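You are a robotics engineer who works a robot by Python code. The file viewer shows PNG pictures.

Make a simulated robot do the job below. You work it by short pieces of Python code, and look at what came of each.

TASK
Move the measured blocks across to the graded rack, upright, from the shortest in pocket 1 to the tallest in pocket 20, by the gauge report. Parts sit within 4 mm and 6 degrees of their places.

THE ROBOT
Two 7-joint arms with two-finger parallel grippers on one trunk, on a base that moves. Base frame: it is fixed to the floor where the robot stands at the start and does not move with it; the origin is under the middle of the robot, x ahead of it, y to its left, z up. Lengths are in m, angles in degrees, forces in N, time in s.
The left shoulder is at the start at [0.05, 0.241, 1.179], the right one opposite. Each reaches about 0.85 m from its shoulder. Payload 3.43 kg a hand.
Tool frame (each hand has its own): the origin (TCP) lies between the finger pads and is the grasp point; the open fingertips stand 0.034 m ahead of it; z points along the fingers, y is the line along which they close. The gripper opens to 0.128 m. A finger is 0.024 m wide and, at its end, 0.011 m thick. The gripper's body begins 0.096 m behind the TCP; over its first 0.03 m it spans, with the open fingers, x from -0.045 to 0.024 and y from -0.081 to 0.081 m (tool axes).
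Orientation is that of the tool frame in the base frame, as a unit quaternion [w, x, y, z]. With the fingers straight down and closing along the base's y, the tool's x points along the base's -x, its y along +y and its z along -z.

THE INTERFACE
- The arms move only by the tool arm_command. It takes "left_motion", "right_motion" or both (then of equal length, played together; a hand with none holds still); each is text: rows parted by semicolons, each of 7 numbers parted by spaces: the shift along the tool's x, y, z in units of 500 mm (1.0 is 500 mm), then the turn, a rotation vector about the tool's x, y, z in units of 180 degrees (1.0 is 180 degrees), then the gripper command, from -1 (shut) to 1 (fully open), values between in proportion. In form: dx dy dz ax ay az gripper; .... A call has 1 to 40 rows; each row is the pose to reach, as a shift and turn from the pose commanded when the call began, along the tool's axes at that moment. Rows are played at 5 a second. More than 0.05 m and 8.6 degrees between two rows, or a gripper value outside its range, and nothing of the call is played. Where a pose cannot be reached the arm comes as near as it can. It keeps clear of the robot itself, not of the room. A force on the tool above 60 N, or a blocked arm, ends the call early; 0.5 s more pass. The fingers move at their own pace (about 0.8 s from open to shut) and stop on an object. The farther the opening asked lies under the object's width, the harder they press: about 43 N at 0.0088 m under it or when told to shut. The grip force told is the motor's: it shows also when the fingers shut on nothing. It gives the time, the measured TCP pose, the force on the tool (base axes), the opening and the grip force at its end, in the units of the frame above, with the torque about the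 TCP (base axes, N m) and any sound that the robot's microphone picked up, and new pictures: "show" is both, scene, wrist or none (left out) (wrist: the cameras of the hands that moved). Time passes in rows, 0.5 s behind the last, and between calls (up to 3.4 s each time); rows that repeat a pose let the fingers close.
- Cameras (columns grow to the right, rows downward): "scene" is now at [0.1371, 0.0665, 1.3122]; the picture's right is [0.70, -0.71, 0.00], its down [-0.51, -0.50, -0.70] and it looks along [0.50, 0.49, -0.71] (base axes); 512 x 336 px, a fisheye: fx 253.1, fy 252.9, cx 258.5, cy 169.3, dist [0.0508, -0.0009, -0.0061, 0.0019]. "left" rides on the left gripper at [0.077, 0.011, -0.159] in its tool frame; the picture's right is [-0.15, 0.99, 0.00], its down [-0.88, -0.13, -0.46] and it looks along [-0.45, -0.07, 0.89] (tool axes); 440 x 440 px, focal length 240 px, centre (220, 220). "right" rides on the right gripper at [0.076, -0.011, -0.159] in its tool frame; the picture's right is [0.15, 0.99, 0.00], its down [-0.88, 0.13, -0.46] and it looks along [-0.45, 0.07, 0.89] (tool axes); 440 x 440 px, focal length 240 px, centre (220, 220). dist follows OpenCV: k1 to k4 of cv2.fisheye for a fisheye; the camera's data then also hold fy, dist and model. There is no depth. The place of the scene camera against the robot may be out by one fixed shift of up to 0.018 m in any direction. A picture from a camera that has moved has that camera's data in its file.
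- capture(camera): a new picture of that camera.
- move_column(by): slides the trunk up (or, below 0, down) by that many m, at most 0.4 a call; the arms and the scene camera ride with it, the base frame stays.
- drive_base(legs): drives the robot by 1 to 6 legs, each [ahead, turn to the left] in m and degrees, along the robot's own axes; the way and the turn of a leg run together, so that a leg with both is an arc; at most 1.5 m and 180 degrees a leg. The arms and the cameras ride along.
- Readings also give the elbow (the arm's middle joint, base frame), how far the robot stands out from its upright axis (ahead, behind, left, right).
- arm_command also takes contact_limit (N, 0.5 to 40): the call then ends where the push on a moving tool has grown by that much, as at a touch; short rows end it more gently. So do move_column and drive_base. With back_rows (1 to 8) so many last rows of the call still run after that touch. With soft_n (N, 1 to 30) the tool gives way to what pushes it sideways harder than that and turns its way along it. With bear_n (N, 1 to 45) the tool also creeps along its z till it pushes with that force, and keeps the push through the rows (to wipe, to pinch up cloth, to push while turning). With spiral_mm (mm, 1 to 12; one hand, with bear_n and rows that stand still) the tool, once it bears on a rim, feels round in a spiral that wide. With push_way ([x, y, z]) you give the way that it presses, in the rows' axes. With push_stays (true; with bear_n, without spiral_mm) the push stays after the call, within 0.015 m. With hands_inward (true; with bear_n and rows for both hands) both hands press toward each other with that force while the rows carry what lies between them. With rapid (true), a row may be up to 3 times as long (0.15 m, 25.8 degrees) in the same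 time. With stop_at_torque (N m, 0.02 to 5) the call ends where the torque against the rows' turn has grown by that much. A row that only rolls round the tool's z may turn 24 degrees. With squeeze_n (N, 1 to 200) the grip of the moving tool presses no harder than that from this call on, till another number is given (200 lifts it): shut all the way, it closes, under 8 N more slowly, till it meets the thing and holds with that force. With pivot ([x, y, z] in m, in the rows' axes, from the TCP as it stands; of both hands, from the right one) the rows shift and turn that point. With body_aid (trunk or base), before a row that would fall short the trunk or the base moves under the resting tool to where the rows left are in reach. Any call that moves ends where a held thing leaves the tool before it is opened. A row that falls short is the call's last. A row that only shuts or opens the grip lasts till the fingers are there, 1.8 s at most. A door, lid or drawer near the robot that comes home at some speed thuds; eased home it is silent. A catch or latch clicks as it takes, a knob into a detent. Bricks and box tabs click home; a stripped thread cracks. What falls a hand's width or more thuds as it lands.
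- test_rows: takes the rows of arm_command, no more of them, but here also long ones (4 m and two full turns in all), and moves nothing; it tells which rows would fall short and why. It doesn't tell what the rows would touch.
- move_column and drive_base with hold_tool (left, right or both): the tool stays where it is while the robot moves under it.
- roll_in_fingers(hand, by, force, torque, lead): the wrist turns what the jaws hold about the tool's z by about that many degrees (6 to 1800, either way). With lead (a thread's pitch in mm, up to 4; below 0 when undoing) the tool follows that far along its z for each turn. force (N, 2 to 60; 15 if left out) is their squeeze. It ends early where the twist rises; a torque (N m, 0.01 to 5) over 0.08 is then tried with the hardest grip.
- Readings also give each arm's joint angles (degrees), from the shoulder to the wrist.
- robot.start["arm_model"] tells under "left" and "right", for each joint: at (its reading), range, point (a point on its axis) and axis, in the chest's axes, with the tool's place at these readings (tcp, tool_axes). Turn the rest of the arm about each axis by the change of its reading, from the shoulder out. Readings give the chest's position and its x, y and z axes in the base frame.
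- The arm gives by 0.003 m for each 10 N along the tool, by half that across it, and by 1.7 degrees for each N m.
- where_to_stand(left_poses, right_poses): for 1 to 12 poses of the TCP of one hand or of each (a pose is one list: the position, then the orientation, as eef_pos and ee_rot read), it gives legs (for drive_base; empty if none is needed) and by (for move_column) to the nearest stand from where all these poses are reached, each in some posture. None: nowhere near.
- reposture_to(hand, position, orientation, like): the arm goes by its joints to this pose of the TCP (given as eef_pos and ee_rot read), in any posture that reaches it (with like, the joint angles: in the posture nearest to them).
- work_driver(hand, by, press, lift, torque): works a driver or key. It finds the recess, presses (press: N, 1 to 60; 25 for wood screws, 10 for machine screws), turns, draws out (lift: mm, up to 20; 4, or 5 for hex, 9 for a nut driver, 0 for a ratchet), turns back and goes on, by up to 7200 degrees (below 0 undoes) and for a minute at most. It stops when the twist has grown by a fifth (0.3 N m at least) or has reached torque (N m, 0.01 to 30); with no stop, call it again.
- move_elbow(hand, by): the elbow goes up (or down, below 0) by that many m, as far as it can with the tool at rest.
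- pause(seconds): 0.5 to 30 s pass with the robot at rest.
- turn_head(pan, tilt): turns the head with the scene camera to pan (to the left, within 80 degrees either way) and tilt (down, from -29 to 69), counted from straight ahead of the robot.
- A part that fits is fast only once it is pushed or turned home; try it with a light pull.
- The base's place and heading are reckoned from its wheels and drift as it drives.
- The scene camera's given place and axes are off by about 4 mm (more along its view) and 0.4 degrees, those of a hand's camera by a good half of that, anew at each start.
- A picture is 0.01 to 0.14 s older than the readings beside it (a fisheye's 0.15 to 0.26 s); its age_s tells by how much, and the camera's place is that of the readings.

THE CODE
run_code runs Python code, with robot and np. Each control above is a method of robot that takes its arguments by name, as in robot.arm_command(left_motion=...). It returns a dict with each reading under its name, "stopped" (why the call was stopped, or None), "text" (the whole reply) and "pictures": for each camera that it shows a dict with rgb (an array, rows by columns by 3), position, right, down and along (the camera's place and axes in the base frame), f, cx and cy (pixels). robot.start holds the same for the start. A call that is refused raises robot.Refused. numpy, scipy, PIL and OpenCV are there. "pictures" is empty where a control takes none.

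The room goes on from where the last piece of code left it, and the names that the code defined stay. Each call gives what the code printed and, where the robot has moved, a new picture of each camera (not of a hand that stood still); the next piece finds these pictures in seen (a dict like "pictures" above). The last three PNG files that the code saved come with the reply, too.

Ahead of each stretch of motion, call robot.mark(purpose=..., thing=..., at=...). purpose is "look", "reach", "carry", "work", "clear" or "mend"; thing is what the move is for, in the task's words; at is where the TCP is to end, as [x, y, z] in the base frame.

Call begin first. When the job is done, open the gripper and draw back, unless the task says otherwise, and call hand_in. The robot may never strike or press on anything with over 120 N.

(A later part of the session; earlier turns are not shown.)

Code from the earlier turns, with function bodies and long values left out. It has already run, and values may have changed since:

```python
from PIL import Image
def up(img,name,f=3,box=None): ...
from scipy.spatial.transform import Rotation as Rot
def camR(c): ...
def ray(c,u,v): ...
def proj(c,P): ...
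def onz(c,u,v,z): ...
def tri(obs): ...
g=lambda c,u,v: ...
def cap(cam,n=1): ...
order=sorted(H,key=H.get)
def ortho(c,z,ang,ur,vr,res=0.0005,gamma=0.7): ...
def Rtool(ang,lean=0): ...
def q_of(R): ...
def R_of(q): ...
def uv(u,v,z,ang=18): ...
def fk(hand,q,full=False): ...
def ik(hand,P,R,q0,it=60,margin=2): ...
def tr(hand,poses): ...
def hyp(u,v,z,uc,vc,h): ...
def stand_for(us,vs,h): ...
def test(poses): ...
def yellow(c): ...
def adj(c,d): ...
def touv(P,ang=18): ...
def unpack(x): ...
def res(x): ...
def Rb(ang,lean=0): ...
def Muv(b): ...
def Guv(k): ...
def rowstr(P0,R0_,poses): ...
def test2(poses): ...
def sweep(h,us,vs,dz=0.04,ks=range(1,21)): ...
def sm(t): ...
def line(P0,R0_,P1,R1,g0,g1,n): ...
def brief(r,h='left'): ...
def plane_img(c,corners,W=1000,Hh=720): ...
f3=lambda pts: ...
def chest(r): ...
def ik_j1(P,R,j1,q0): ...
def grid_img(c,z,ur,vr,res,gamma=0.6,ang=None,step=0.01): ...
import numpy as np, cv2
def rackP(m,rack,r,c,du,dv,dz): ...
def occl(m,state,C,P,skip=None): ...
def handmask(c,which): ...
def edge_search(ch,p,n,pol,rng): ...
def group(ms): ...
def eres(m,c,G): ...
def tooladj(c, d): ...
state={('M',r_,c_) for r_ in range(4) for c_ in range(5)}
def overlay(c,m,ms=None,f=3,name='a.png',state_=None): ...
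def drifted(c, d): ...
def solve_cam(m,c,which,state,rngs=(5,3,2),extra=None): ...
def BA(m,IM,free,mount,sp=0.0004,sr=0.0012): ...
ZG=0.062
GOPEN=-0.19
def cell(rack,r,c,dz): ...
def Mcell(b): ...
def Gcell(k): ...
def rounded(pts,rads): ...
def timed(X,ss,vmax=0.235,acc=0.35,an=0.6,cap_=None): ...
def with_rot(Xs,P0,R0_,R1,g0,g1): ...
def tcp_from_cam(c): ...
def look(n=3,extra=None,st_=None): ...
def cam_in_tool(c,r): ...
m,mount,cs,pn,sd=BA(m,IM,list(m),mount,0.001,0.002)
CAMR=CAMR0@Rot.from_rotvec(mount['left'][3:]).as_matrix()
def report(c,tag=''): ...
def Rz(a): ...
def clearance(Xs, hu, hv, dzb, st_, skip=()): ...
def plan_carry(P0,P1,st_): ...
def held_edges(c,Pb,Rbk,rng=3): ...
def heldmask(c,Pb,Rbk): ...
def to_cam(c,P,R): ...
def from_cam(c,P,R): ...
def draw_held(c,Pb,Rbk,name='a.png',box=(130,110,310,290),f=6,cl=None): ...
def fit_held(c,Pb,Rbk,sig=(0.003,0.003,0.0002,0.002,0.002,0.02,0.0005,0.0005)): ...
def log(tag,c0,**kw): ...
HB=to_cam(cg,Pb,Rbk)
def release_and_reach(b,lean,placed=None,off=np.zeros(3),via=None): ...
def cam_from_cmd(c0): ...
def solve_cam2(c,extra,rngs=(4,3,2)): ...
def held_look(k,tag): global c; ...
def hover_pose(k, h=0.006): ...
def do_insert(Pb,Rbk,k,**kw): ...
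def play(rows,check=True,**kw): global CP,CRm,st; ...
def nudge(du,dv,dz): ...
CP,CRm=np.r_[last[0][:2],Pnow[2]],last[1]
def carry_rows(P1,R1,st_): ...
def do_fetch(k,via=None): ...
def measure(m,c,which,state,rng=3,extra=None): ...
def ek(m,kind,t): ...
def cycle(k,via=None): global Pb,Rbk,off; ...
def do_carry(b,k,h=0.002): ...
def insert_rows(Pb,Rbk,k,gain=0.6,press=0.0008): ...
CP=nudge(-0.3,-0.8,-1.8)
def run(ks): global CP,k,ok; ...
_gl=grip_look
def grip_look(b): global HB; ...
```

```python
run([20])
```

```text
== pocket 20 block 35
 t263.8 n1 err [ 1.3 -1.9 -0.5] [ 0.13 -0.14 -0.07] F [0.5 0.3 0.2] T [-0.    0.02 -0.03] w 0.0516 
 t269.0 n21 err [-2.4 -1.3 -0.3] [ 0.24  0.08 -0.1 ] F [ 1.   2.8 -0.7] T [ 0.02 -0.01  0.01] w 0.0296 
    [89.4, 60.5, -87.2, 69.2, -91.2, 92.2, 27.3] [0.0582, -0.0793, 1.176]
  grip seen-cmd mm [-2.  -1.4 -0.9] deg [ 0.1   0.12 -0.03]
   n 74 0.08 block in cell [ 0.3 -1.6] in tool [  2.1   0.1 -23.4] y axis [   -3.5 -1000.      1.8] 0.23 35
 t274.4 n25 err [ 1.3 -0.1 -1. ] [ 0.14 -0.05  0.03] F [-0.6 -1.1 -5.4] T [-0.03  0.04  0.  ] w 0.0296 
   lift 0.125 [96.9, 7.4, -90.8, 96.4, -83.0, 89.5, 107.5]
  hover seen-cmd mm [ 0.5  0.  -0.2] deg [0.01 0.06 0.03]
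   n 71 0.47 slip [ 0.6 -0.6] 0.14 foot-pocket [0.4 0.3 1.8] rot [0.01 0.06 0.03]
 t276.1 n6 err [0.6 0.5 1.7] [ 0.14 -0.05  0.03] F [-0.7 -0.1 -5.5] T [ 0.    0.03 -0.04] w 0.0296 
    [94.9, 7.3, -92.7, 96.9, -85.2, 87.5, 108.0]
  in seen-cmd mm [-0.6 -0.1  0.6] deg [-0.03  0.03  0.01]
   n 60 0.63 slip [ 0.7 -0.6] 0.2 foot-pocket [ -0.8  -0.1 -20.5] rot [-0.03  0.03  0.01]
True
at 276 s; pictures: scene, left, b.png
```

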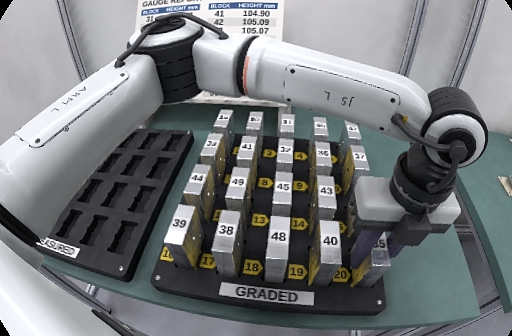

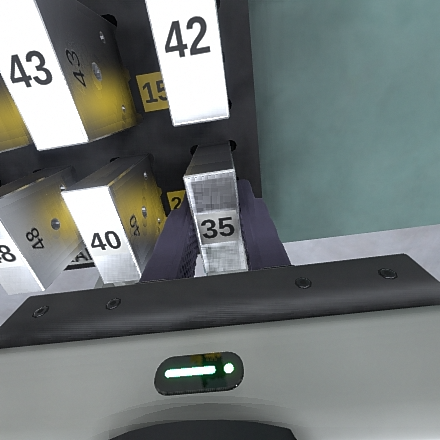

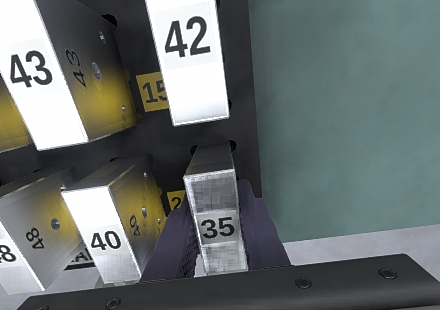

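```python
Pe=uv(0.50,0.27,1.12,m['Ga']); Re=Rb(m['Ga'],10)
X,ss=rounded([CP,[CP[0],CP[1],m['z']+ZG+0.12],Pe],[(0.05,0.1)])
rows=with_rot(timed(X,ss),CP,CRm,Re,GOPEN,1)
rows=[(P,R,GOPEN if P[2]<1.03 else g_) for P,R,g_ in rows]
robot.mark(purpose='clear',thing='block 35 in pocket 20',at=[float(a) for a in Pe])
r=play([(CP,CRm,GOPEN)]+rows); state.add(Gcell(20))
S9=cap('scene',4); L9=cap('left',4)
Sc=adj(S9,np.array([-0.001,0.006,-0.0187,0,0,0]))
up(S9['rgb'],'a.png',5,(130,90,430,325))
Image.fromarray(ortho(Sc,m['z']+m['bh'],m['Ga'],(0.31,0.75),(-0.31,0.11),0.0004,1.0)).save('b.png')
overlay(tooladj(L9,mount['left']),m,name='c.png')
print(order, r['text'])
```

```text
Traceback (most recent call last):
  File "code50", line 7, in <module>
    r=play([(CP,CRm,GOPEN)]+rows); state.add(Gcell(20))
RuntimeError: left hand would fall short: row 17, 18, 19 (row 17: joint 6 at its end (1 is at the shoulder); short by 0.016 m and 0.0 degrees; another posture of the arm reaches the last pose; with body_aid the robot looks for a place from which the rows are in reach)
at 276 s; pictures: scene
```

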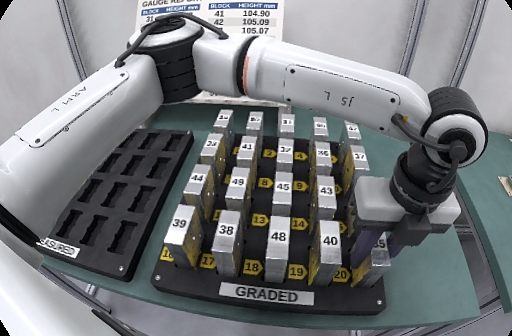

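```python
Pe=uv(0.52,0.27,1.085,m['Ga']); Re=Rb(m['Ga'],10)
X,ss=rounded([CP,[CP[0],CP[1],m['z']+ZG+0.12],Pe],[(0.05,0.1)])
rows=with_rot(timed(X,ss),CP,CRm,Re,GOPEN,1)
rows=[(P,R,GOPEN if P[2]<1.03 else g_) for P,R,g_ in rows]
robot.mark(purpose='clear',thing='block 35 in pocket 20',at=[float(a) for a in Pe])
r=play([(CP,CRm,GOPEN)]+rows); state.add(Gcell(20))
S9=cap('scene',4); L9=cap('left',4)
Sc=adj(S9,np.array([-0.001,0.006,-0.0187,0,0,0]))
up(S9['rgb'],'a.png',5,(130,90,430,325))
Image.fromarray(ortho(Sc,m['z']+m['bh'],m['Ga'],(0.31,0.75),(-0.31,0.11),0.0004,1.0)).save('b.png')
overlay(tooladj(L9,mount['left']),m,name='c.png')
print(order, r['text'])
```

```text
t280.7 n19 err [-0.6  0.5  0.4] [-0.33  0.17  0.07] F [-0.5 -0.3  0.2] T [-0.02 -0.02 -0.03] w 0.1266 
[34, 50, 31, 46, 47, 33, 41, 32, 36, 37, 44, 49, 45, 43, 42, 39, 38, 48, 40, 35] t: 280.7
left_eef_pos: [0.4067, 0.4214, 1.0854]
left_ee_rot: [-0.011, 0.983, 0.161, 0.085]
left_contact_force: [-0.4, -0.5, 0.2]
left_torque: [-0.01, -0.02, -0.03]
left_gripper_width: 0.1266
left_finger_force: 0.0
left_joint angles: [100.6, 93.5, -72.2, 109.1, -86.6, 108.7, 34.2]
left_elbow: [0.1092, 0.4729, 1.1804]
right_eef_pos: [0.3572, -0.4297, 1.1703]
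right_ee_rot: [0.0, 0.002, 1.0, 0.001]
right_contact_force: [0.4, 1.0, 0.9]
right_torque: [0.02, 0.0, -0.03]
right_gripper_width: 0.128
right_finger_force: 0.0
right_joint angles: [156.8, 72.5, -117.7, 115.7, -56.1, 114.5, -134.1]
right_elbow: [0.1594, -0.6098, 1.2705]
left joints allow a turn about the tool's z of: [200.0, -130.0]
trunk travel left (down, up): [-0.344, 0.057]
robot x, y, heading: [0.0598, -0.0784, -0.3]
stands out: [0.415, 0.28, 0.607, 0.599]
chest position: [0.0567, -0.0787, 1.1727]
chest axes: [[1.0, -0.0034, 0.0], [0.0034, 1.0, 0.0], [0.0, 0.0, 1.0]]
head pan, tilt: [26.1, 44.0]
at 281 s; pictures: scene, left, a.png, b.png, c.png
```

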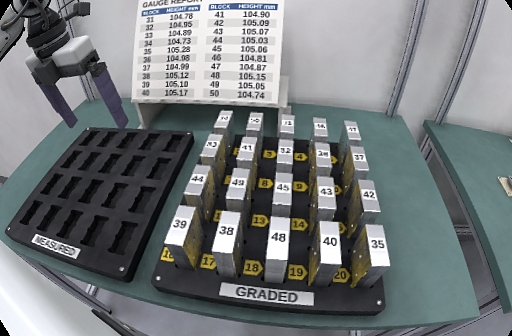

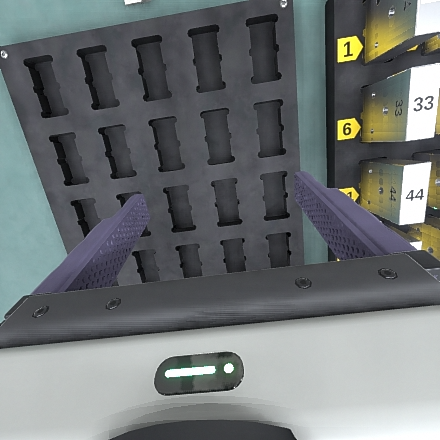

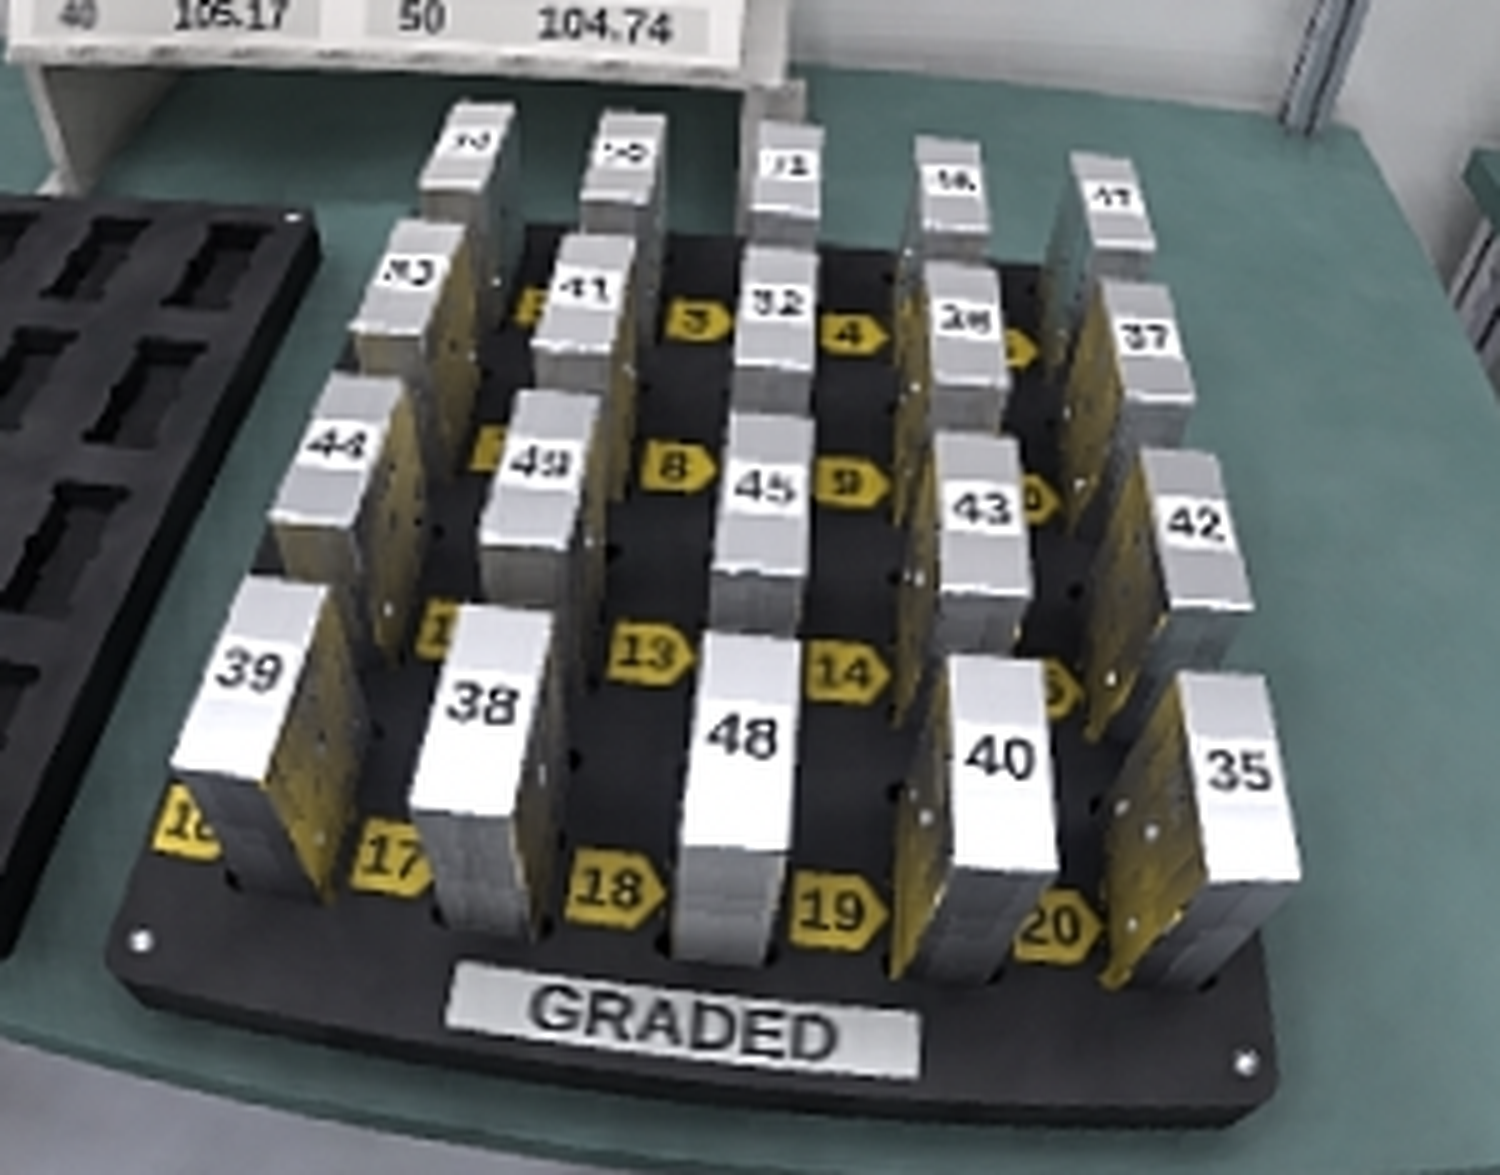

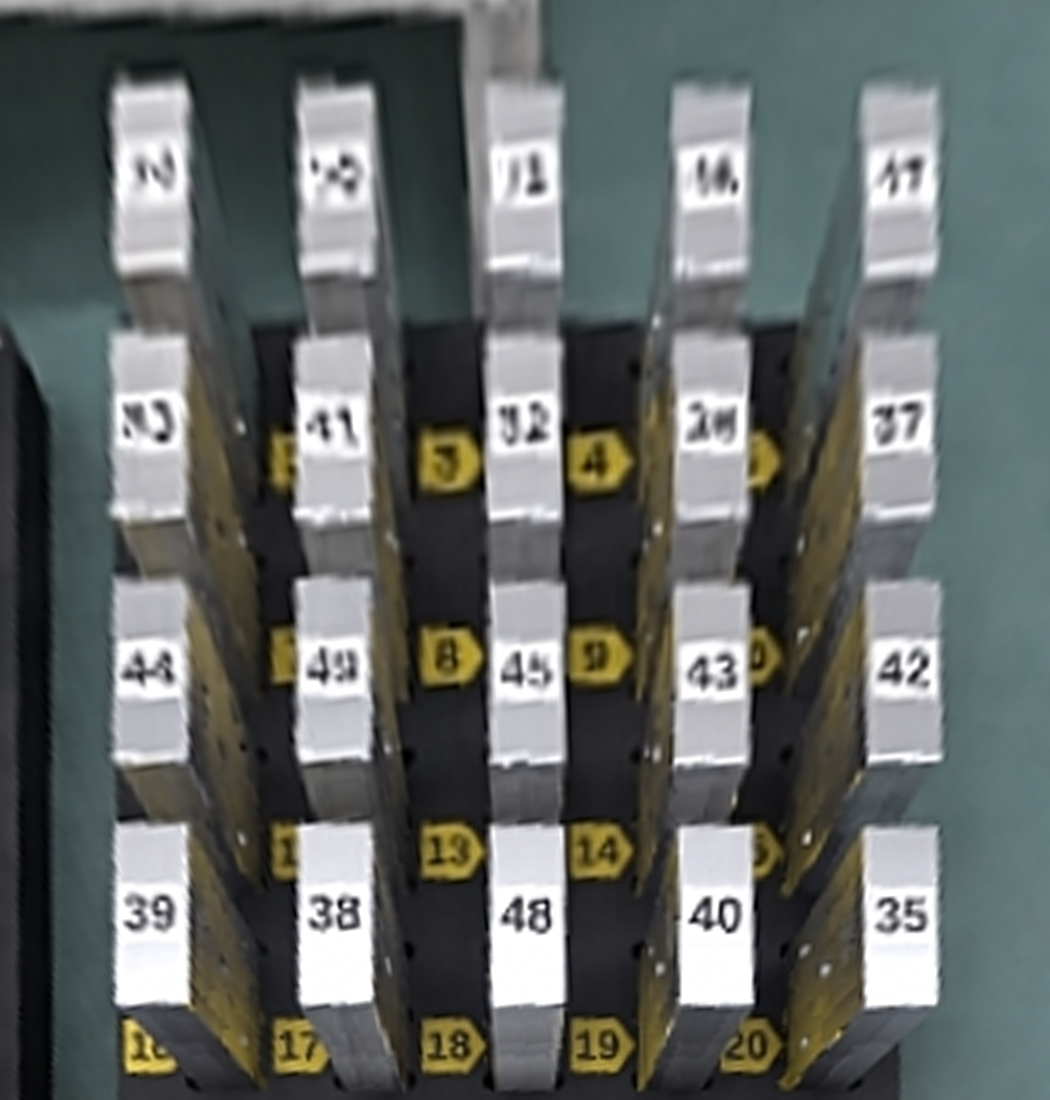

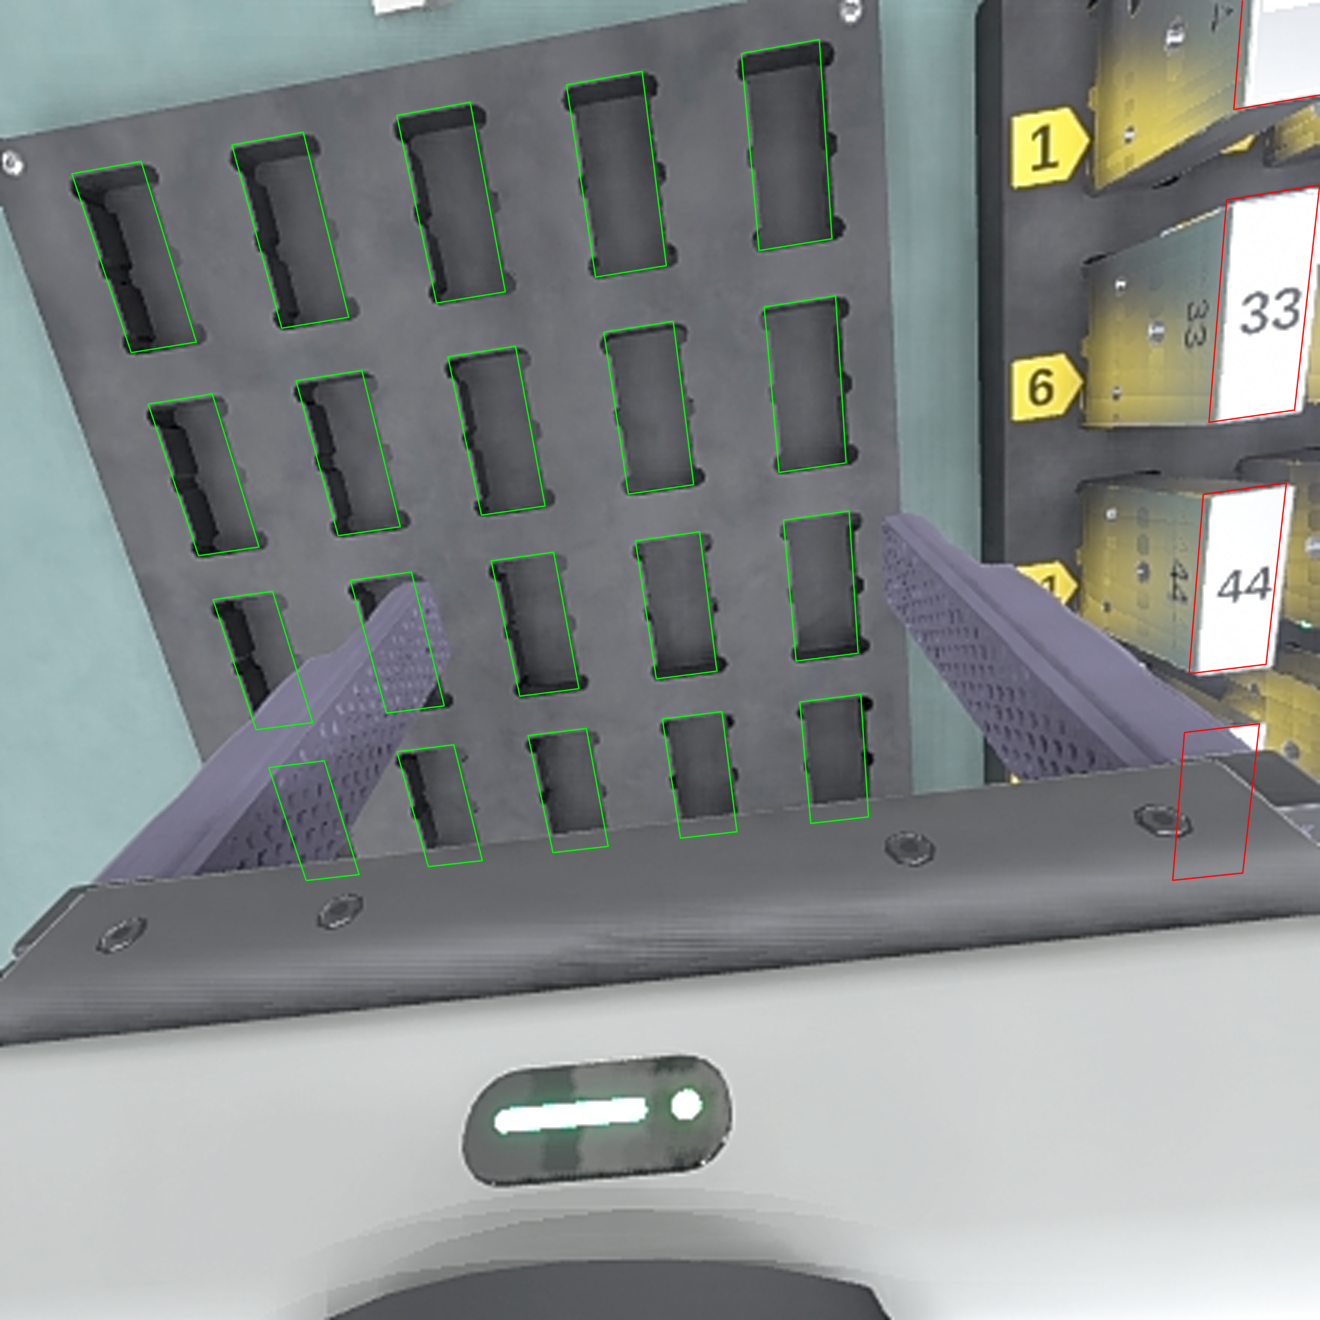

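Request:
hand_in()

```text
Handed in.
```

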